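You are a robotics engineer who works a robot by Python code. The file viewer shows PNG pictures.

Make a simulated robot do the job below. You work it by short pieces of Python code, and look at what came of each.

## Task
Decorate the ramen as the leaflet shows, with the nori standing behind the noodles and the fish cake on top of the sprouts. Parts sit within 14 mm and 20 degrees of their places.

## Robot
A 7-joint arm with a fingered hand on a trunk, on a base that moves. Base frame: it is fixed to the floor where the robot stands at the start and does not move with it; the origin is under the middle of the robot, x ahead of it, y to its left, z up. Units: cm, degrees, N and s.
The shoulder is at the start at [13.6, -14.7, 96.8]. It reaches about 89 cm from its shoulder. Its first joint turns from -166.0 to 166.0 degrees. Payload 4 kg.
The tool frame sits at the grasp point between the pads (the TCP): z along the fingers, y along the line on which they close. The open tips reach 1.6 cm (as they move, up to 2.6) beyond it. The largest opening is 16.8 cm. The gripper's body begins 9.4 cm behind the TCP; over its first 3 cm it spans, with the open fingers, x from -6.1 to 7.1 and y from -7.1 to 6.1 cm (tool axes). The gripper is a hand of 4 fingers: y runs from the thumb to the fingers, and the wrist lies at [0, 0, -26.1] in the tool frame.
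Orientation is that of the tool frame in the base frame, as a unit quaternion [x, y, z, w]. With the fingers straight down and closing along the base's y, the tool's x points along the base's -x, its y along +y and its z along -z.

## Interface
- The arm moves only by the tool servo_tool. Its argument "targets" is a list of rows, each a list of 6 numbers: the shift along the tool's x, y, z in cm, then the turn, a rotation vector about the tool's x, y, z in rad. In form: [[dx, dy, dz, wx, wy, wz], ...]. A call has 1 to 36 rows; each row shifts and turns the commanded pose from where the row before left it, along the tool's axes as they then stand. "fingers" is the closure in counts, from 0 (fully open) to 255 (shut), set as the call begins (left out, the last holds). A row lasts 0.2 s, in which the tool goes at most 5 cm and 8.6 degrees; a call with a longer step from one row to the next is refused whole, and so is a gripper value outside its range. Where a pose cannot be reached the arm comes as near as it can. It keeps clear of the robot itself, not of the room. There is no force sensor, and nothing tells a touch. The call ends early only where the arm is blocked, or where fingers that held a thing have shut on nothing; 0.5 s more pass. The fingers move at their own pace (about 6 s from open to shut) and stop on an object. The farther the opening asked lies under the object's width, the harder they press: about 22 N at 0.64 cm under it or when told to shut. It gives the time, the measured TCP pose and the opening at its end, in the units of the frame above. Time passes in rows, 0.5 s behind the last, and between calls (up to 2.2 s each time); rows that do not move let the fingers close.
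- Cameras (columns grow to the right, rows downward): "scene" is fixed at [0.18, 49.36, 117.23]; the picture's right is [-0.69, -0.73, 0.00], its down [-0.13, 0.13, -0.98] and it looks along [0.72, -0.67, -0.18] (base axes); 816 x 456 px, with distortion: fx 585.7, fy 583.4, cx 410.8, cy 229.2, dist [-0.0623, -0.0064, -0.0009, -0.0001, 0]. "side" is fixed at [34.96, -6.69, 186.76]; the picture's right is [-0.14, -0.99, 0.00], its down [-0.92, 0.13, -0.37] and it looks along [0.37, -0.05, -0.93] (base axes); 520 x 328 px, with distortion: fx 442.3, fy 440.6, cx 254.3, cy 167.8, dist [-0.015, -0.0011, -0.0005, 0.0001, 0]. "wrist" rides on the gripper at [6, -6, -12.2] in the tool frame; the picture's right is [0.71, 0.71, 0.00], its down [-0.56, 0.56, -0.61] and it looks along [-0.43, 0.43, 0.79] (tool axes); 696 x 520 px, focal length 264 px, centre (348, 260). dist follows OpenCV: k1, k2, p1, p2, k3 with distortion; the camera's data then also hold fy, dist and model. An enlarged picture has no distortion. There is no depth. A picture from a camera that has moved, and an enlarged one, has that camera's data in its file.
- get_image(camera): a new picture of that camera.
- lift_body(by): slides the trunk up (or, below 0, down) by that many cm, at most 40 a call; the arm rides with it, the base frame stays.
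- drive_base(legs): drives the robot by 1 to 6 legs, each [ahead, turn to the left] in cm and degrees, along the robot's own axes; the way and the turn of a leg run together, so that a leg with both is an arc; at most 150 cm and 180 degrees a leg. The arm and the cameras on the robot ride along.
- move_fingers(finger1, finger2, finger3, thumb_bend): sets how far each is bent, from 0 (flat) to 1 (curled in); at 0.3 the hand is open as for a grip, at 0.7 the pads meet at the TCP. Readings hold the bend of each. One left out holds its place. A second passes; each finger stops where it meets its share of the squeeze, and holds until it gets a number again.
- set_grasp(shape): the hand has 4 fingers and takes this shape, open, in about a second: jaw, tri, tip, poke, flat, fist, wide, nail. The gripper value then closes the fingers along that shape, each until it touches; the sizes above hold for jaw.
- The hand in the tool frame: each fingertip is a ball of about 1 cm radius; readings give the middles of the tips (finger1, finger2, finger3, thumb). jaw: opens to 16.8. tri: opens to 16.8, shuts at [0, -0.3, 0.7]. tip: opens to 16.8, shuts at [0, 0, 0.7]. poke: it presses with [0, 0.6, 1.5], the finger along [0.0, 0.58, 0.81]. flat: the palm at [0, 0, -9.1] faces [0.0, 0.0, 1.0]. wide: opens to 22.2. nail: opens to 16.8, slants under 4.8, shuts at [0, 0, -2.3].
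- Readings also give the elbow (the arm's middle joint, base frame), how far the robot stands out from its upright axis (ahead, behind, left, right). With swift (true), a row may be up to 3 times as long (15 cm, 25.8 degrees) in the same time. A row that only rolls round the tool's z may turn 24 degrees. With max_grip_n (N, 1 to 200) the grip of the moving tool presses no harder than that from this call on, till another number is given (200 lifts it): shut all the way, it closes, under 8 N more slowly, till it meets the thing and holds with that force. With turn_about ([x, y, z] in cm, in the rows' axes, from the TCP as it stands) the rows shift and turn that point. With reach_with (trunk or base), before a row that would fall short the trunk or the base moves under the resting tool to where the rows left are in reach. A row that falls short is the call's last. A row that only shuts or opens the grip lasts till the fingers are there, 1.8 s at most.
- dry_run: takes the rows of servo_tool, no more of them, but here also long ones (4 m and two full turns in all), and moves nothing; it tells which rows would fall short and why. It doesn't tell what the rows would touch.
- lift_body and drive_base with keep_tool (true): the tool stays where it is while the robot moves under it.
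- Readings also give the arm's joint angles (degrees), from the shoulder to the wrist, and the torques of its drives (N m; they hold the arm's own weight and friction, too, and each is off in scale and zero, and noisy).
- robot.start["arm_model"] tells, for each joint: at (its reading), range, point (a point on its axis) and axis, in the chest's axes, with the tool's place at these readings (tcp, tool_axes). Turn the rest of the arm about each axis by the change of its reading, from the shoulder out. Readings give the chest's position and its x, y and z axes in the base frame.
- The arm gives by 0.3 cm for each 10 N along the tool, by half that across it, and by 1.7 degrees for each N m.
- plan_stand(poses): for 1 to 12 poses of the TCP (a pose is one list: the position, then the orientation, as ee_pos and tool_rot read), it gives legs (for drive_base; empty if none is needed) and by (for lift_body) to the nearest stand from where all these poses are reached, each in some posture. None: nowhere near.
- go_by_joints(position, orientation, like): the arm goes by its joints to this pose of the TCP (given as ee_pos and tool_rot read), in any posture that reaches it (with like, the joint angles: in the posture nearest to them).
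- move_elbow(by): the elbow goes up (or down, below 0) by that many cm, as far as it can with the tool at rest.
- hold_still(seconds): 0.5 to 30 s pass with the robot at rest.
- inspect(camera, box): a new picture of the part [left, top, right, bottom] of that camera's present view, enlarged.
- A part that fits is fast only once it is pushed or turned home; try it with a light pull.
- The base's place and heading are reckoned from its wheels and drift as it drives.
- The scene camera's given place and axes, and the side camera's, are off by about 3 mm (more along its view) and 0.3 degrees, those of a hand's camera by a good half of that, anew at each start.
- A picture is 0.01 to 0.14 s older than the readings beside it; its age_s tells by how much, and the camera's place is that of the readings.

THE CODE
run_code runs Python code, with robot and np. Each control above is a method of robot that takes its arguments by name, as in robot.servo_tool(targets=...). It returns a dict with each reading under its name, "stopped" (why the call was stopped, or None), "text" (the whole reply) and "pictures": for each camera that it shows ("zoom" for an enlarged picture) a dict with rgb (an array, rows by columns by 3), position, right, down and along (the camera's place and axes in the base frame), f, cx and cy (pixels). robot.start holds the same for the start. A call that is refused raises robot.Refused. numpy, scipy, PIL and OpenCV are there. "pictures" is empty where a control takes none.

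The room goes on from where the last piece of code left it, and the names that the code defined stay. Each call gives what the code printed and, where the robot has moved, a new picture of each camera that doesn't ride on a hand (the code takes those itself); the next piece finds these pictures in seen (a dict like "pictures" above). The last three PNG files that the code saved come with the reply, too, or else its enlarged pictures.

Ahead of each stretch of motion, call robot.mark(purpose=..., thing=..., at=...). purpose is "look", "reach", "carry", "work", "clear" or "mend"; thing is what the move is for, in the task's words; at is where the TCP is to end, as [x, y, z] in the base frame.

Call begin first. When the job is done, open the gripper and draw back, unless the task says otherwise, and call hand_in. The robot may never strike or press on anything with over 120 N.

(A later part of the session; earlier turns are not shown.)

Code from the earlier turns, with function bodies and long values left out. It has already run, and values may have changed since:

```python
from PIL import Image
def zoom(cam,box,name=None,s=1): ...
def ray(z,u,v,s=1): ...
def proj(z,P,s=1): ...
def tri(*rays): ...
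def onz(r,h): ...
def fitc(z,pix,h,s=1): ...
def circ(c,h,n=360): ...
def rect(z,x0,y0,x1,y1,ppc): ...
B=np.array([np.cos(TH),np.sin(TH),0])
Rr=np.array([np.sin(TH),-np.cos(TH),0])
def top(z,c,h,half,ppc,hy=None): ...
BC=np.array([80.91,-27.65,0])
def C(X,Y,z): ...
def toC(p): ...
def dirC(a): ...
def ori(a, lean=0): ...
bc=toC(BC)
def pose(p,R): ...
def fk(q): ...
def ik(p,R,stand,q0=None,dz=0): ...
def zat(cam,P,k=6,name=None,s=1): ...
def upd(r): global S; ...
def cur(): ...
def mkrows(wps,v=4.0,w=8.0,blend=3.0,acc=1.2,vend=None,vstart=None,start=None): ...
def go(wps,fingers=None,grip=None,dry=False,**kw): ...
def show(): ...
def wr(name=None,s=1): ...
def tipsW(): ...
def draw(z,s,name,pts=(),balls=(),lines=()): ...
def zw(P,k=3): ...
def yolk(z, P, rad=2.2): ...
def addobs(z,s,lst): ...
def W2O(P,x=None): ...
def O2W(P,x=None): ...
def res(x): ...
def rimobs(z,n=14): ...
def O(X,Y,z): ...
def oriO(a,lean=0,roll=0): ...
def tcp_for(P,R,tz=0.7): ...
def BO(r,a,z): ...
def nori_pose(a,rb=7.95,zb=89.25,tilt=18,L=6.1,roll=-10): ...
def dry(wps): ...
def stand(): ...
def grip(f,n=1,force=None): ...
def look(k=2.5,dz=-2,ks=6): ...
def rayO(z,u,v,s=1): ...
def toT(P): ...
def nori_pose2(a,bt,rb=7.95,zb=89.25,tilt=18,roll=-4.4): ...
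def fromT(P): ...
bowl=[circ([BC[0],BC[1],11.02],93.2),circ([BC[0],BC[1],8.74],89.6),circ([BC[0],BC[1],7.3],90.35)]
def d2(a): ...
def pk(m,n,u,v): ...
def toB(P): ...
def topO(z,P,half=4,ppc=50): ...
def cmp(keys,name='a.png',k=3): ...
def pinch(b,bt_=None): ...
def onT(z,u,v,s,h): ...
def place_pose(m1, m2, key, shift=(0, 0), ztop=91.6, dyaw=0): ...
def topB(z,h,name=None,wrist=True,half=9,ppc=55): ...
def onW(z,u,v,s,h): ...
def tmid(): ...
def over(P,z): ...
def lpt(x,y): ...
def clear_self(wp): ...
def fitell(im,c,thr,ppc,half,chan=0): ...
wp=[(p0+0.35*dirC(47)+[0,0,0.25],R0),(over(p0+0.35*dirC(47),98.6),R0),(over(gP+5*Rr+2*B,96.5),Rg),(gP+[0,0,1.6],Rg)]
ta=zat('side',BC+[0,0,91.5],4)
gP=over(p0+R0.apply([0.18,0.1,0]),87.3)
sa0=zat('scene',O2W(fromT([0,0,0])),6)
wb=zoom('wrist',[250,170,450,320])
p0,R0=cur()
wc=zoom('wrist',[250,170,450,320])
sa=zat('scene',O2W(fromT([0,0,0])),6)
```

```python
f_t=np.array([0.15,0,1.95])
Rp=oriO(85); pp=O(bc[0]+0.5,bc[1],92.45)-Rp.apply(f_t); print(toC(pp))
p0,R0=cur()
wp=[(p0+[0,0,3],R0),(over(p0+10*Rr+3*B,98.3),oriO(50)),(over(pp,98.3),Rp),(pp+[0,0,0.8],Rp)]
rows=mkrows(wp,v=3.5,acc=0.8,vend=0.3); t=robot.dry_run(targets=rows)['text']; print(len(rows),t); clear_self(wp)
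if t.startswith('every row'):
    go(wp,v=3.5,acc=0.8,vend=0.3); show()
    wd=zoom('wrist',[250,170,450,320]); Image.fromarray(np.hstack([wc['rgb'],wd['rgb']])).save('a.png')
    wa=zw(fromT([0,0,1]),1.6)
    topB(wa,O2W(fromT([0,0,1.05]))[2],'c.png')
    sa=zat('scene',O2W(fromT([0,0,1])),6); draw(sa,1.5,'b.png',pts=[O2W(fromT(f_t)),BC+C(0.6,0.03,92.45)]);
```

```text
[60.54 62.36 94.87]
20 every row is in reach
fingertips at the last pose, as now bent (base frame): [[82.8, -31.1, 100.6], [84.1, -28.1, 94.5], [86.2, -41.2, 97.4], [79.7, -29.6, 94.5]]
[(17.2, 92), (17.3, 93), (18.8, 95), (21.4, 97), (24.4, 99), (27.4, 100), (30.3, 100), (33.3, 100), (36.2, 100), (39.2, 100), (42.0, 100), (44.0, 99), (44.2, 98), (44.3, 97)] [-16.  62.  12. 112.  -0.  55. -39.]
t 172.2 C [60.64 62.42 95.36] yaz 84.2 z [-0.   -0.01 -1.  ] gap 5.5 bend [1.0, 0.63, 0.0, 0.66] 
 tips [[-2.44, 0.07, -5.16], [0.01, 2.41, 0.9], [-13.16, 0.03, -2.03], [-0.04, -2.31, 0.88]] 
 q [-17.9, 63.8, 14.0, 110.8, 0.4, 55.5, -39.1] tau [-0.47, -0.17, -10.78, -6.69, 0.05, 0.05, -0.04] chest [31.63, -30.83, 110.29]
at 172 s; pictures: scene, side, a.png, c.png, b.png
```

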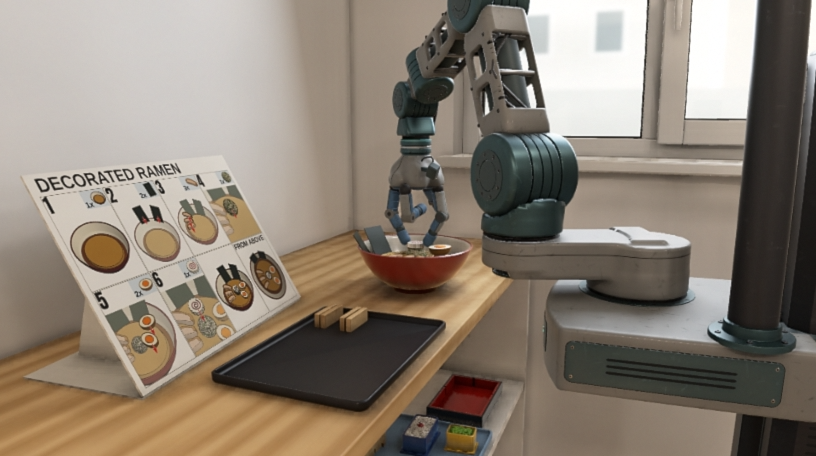

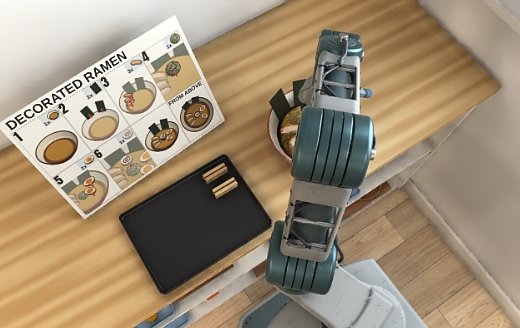

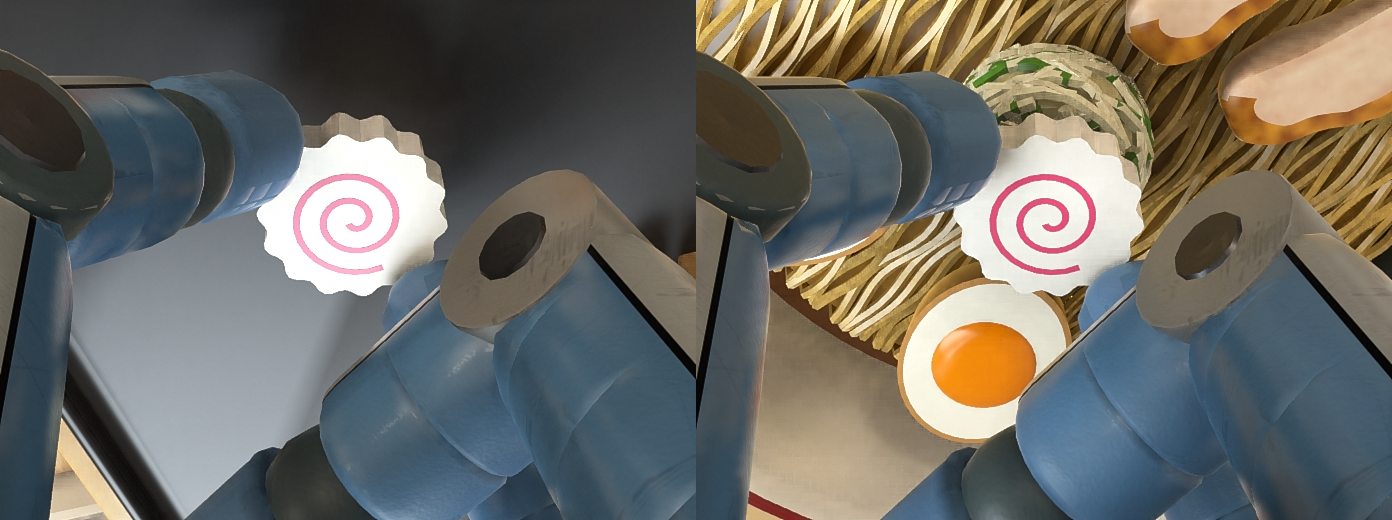

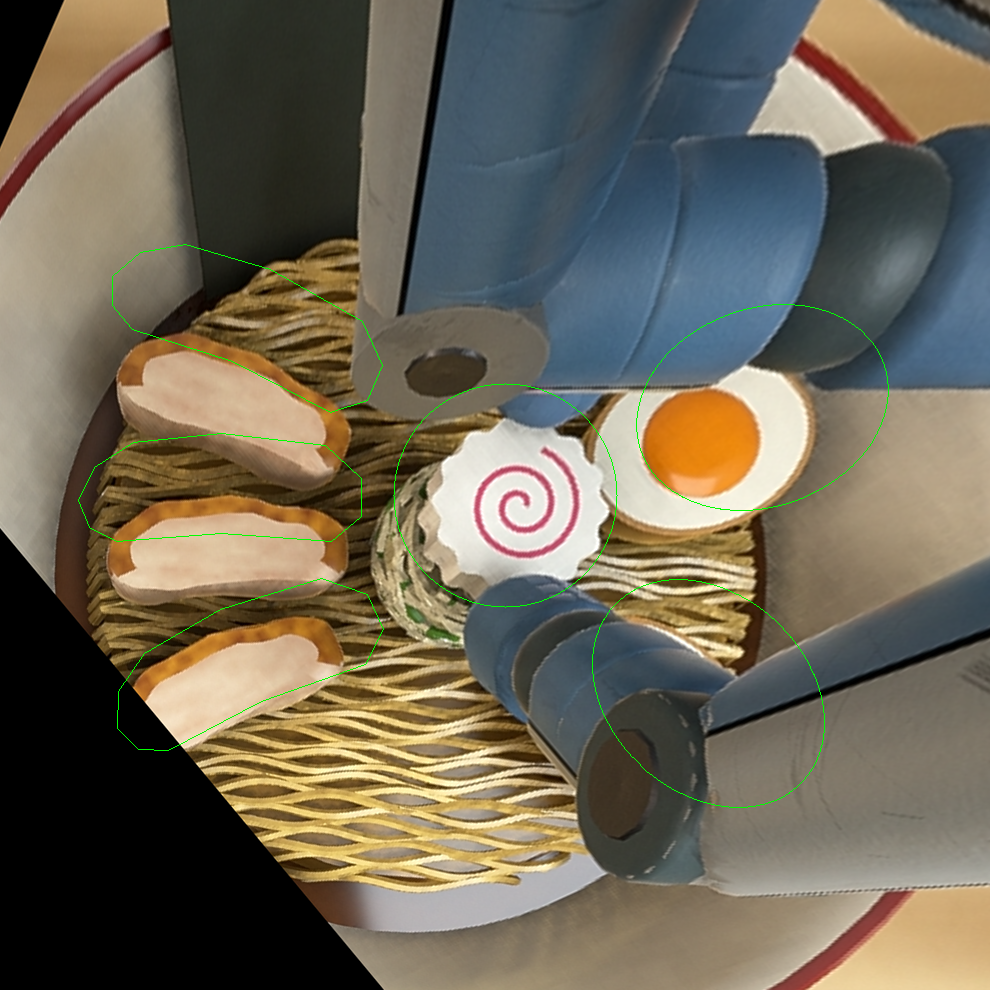

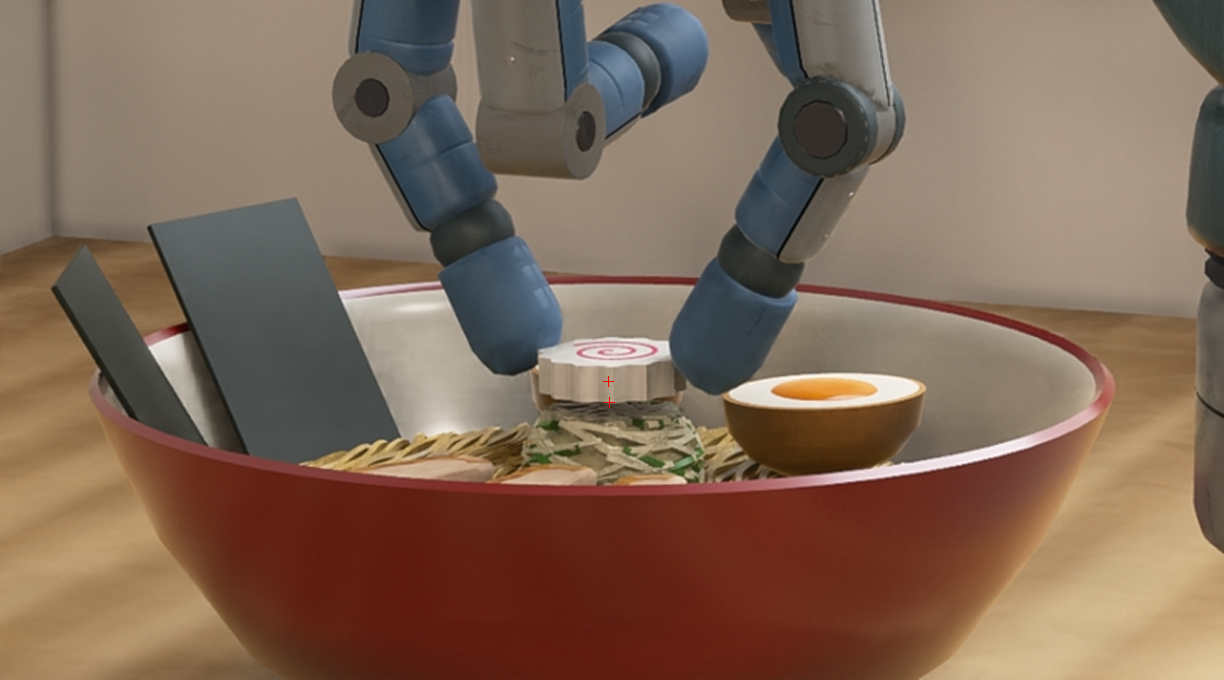

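```python
upd(robot.servo_tool(targets=[[0,0.02,0.2,0,0,0],[0,0.01,0.13,0,0,0]])); show()
sa=zat('scene',O2W(fromT([0,0,1])),6); draw(sa,1.5,'a.png')
robot.mark(purpose='clear',thing='fish cake',at=[float(x) for x in C(24,58,106)])
pinch(0.585); show()
sa=zat('scene',O2W(fromT([0,0,1])),6); draw(sa,1.5,'b.png')
we=zoom('wrist',[250,170,450,320],'c.png')
```

```text
t 173.0 C [60.59 62.35 95.03] yaz 84.2 z [-0.   -0.01 -1.  ] gap 5.5 bend [1.0, 0.63, 0.0, 0.66] 
 tips [[-2.44, 0.07, -5.16], [0.01, 2.41, 0.9], [-13.16, 0.03, -2.03], [-0.04, -2.31, 0.88]] 
 q [-17.9, 63.8, 14.4, 111.0, 0.5, 54.9, -39.1] tau [-0.69, 0.27, -11.17, -6.06, -0.02, 0.02, -0.11] chest [31.62, -30.83, 110.29]
174.3 [1.0, 0.6, 0.0, 0.63] [[-2.44, 0.07, -5.16], [0.01, 3.01, 0.94], [-13.16, 0.03, -2.03], [-0.01, -3.04, 0.92]]
t 174.3 C [60.6  62.35 95.04] yaz 84.2 z [-0.   -0.01 -1.  ] gap 5.73 bend [1.0, 0.6, 0.0, 0.63] 
 tips [[-2.44, 0.07, -5.16], [0.01, 3.01, 0.94], [-13.16, 0.03, -2.03], [-0.01, -3.04, 0.92]] 
 q [-17.9, 63.8, 14.4, 111.0, 0.5, 54.9, -39.1] tau [-0.73, -0.05, -10.85, -6.29, 0.06, 0.13, -0.04] chest [31.62, -30.83, 110.29]
at 174 s; pictures: scene, side, a.png, b.png, c.png
```

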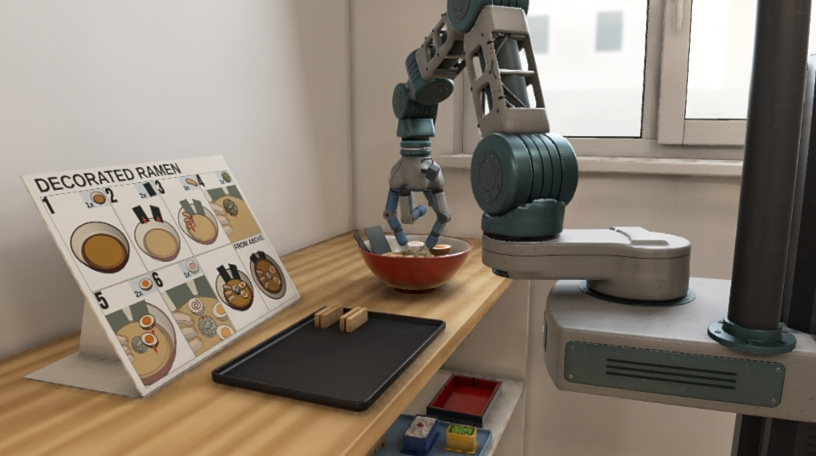

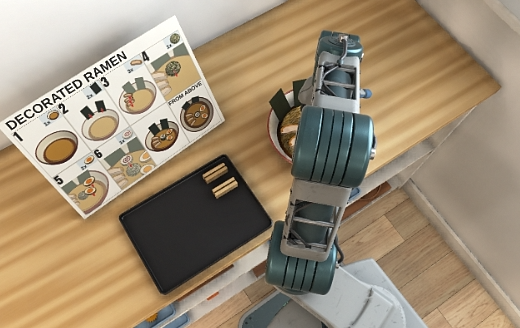

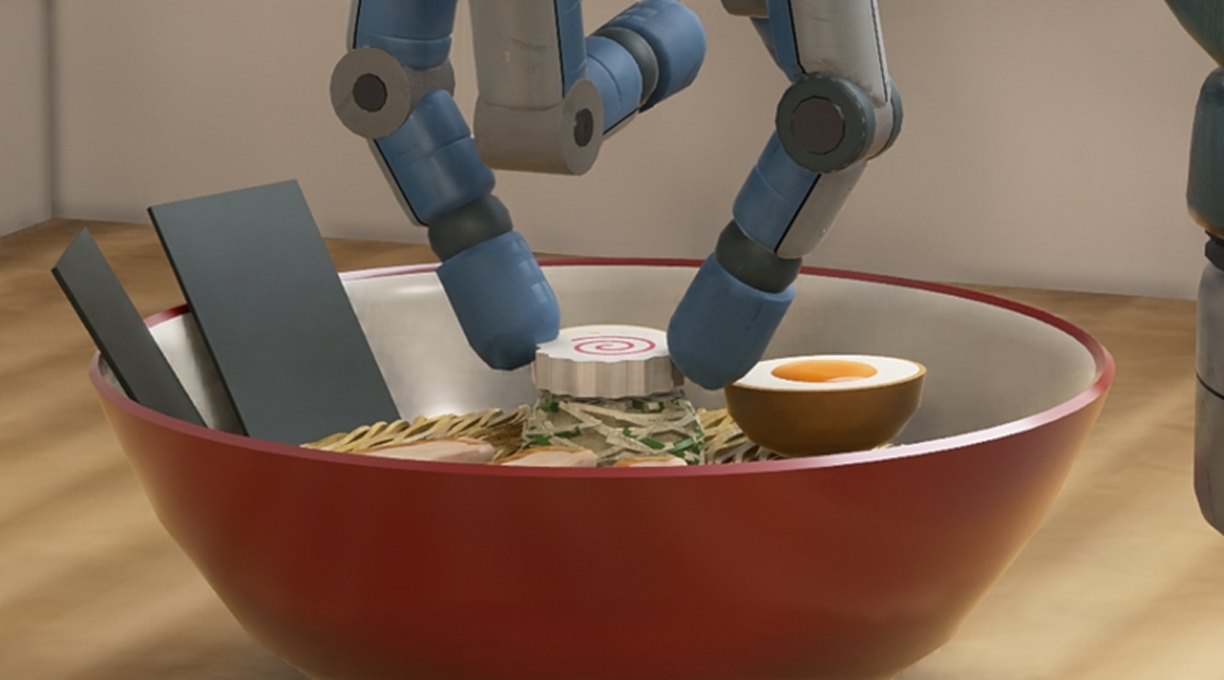

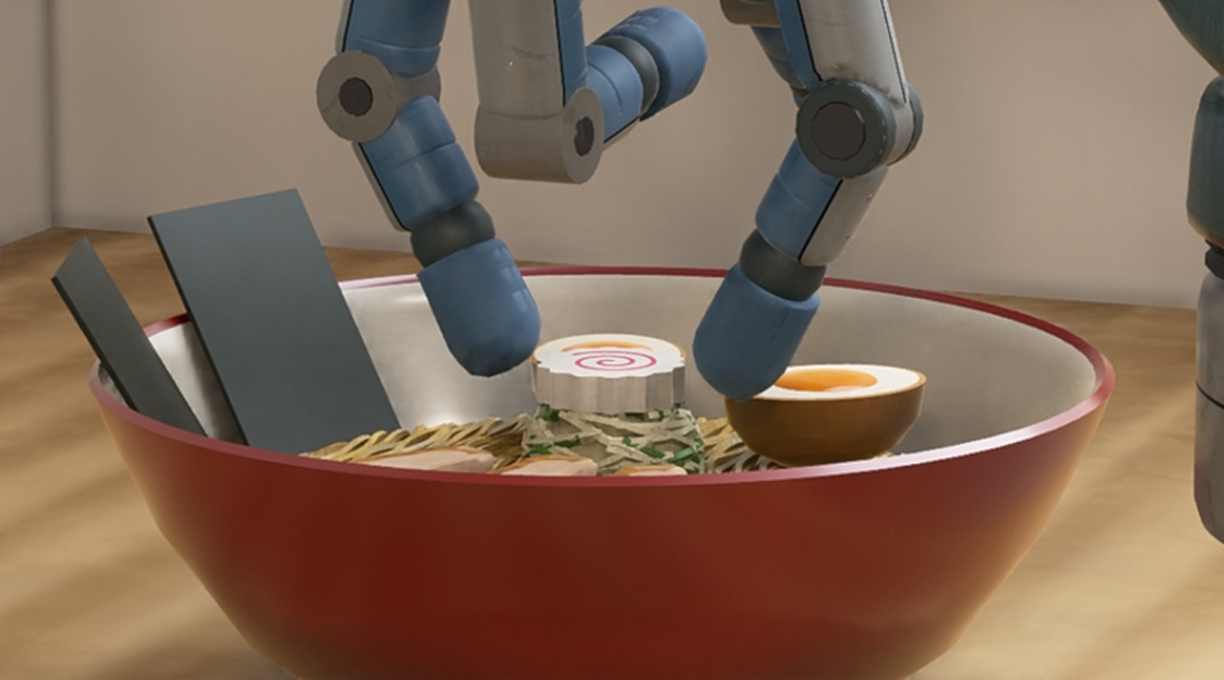

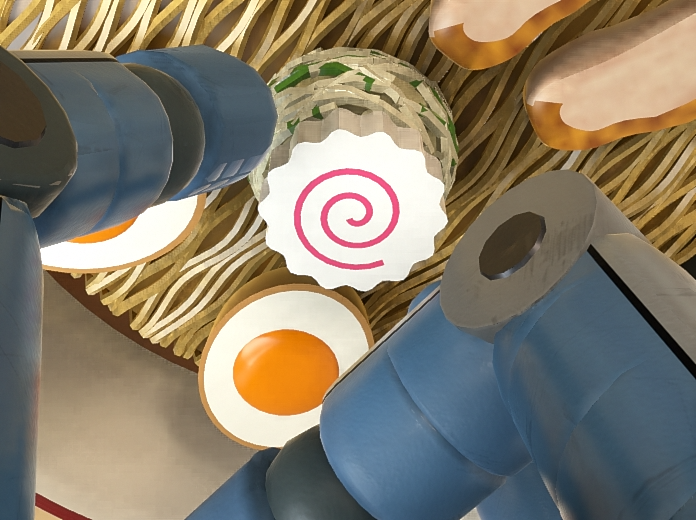

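```python
p0,R0=cur()
dry([(over(p0,102),R0),(C(24,58,106),R0)])
go([(over(p0,102.5),R0)],v=3,acc=1.2,vstart=0.5)
go([(C(24,58,106),R0)],v=3.5,acc=1.0,fingers=0); show()
upd(robot.hold_still(seconds=2)); show()
ta=zat('side',BC+[0,0,93],3.2); sa=zat('scene',BC+[0,0,92],5.5)
Image.fromarray(np.hstack([topB(ta,91.6,None,False,ppc=40),topB(ta,92.35,None,False,ppc=40)])).save('a.png')
draw(ta,2,'b.png',lines=[bowl[0]],pts=[BC+C(0.18,0,93.25)]+[BC+C(x,y,95.5) for x,y in [(-6.3,10.15),(-1.75,11.8),(1.7,11.8),(6.2,10.2)]]); draw(sa,1.5,'c.png');
```

```text
every row is in reach
fingertips at the last pose, as now bent (base frame): [[63.5, 0.3, 111.2], [65.4, 3.5, 105.1], [66.9, -9.8, 108.0], [59.8, 1.6, 105.2]]
t 179.4 C [ 24.09  58.03 106.03] yaz 84.2 z [ 0.   -0.01 -1.  ] gap 16.73 bend [0.05, 0.3, 0.05, 0.29] 
 tips [[12.41, -0.08, -1.19], [-0.01, 9.38, 0.76], [-12.38, -0.01, -1.34], [-0.08, -9.31, 0.76]] 
 q [-58.3, 53.8, -8.4, 114.6, -0.1, 74.2, 11.7] tau [-0.44, 0.05, -6.32, -6.97, -0.04, 0.02, 0.0] chest [31.63, -30.82, 110.29]
t 181.4 C [ 24.12  58.02 106.02] yaz 84.2 z [-0.   -0.01 -1.  ] gap 16.73 bend [0.05, 0.3, 0.05, 0.29] 
 tips [[12.41, -0.08, -1.19], [-0.01, 9.38, 0.76], [-12.38, -0.01, -1.34], [-0.08, -9.31, 0.76]] 
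 q [-58.2, 53.9, -8.4, 114.6, -0.2, 74.2, 11.7] tau [-0.62, -0.29, -6.35, -6.99, -0.02, 0.1, -0.05] chest [31.61, -30.82, 110.29]
at 181 s; pictures: scene, side, a.png, b.png, c.png
```

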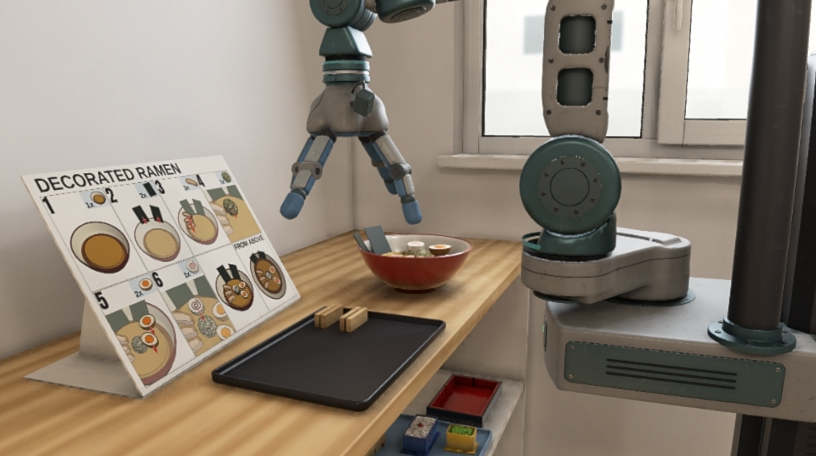

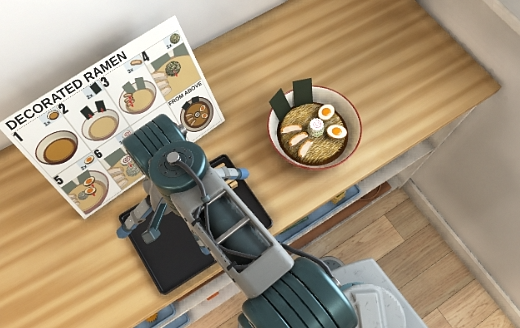

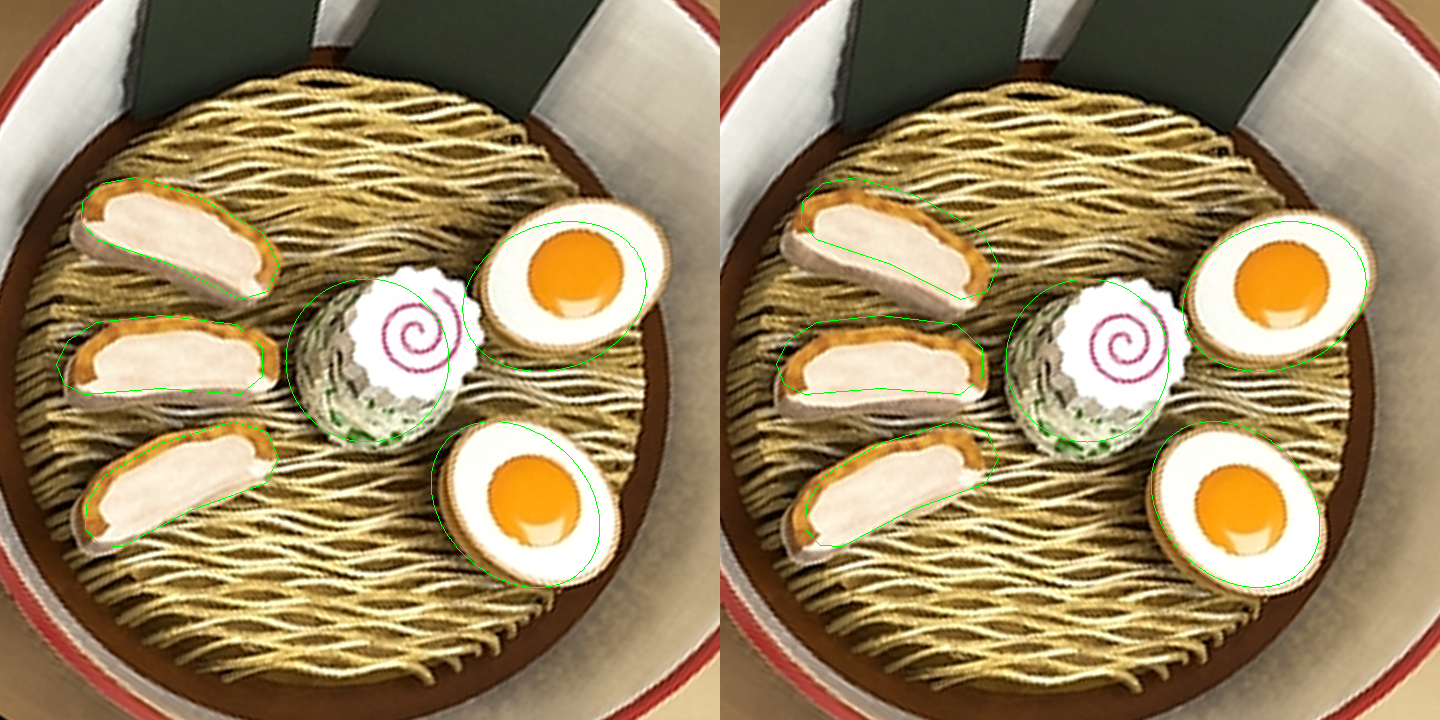

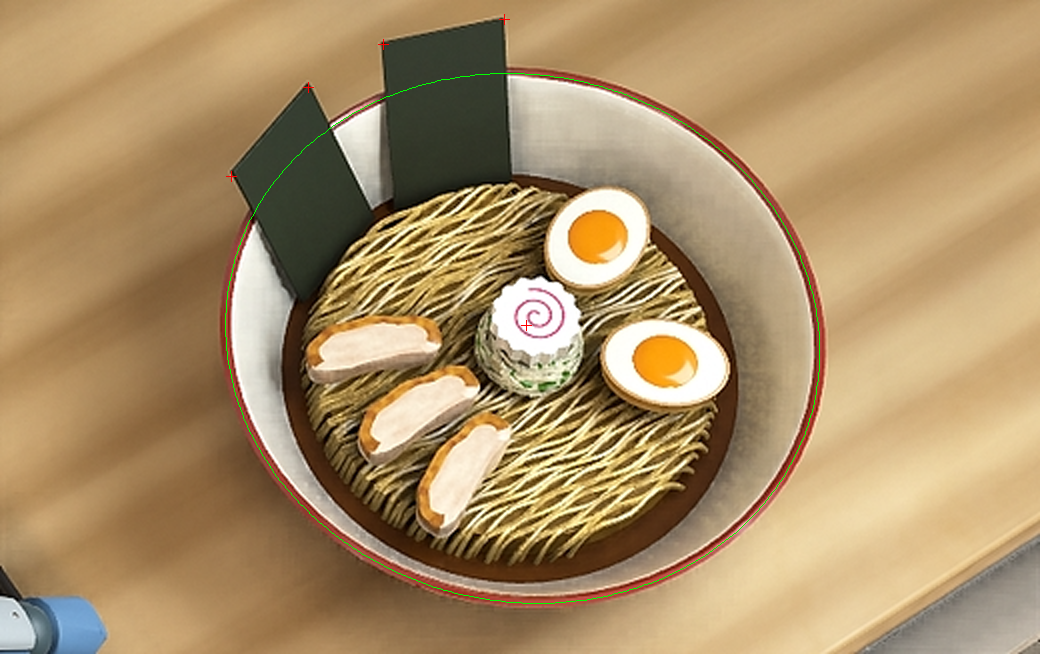

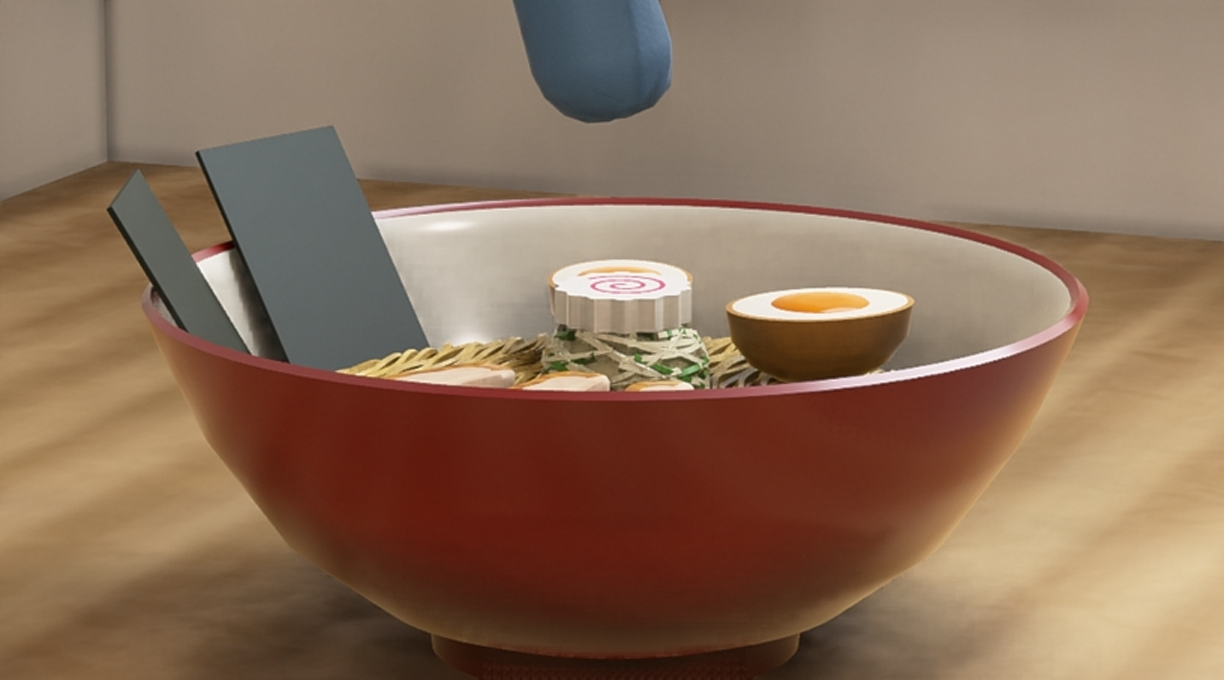

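Request:
hand_in()

```text
Handed in.
```

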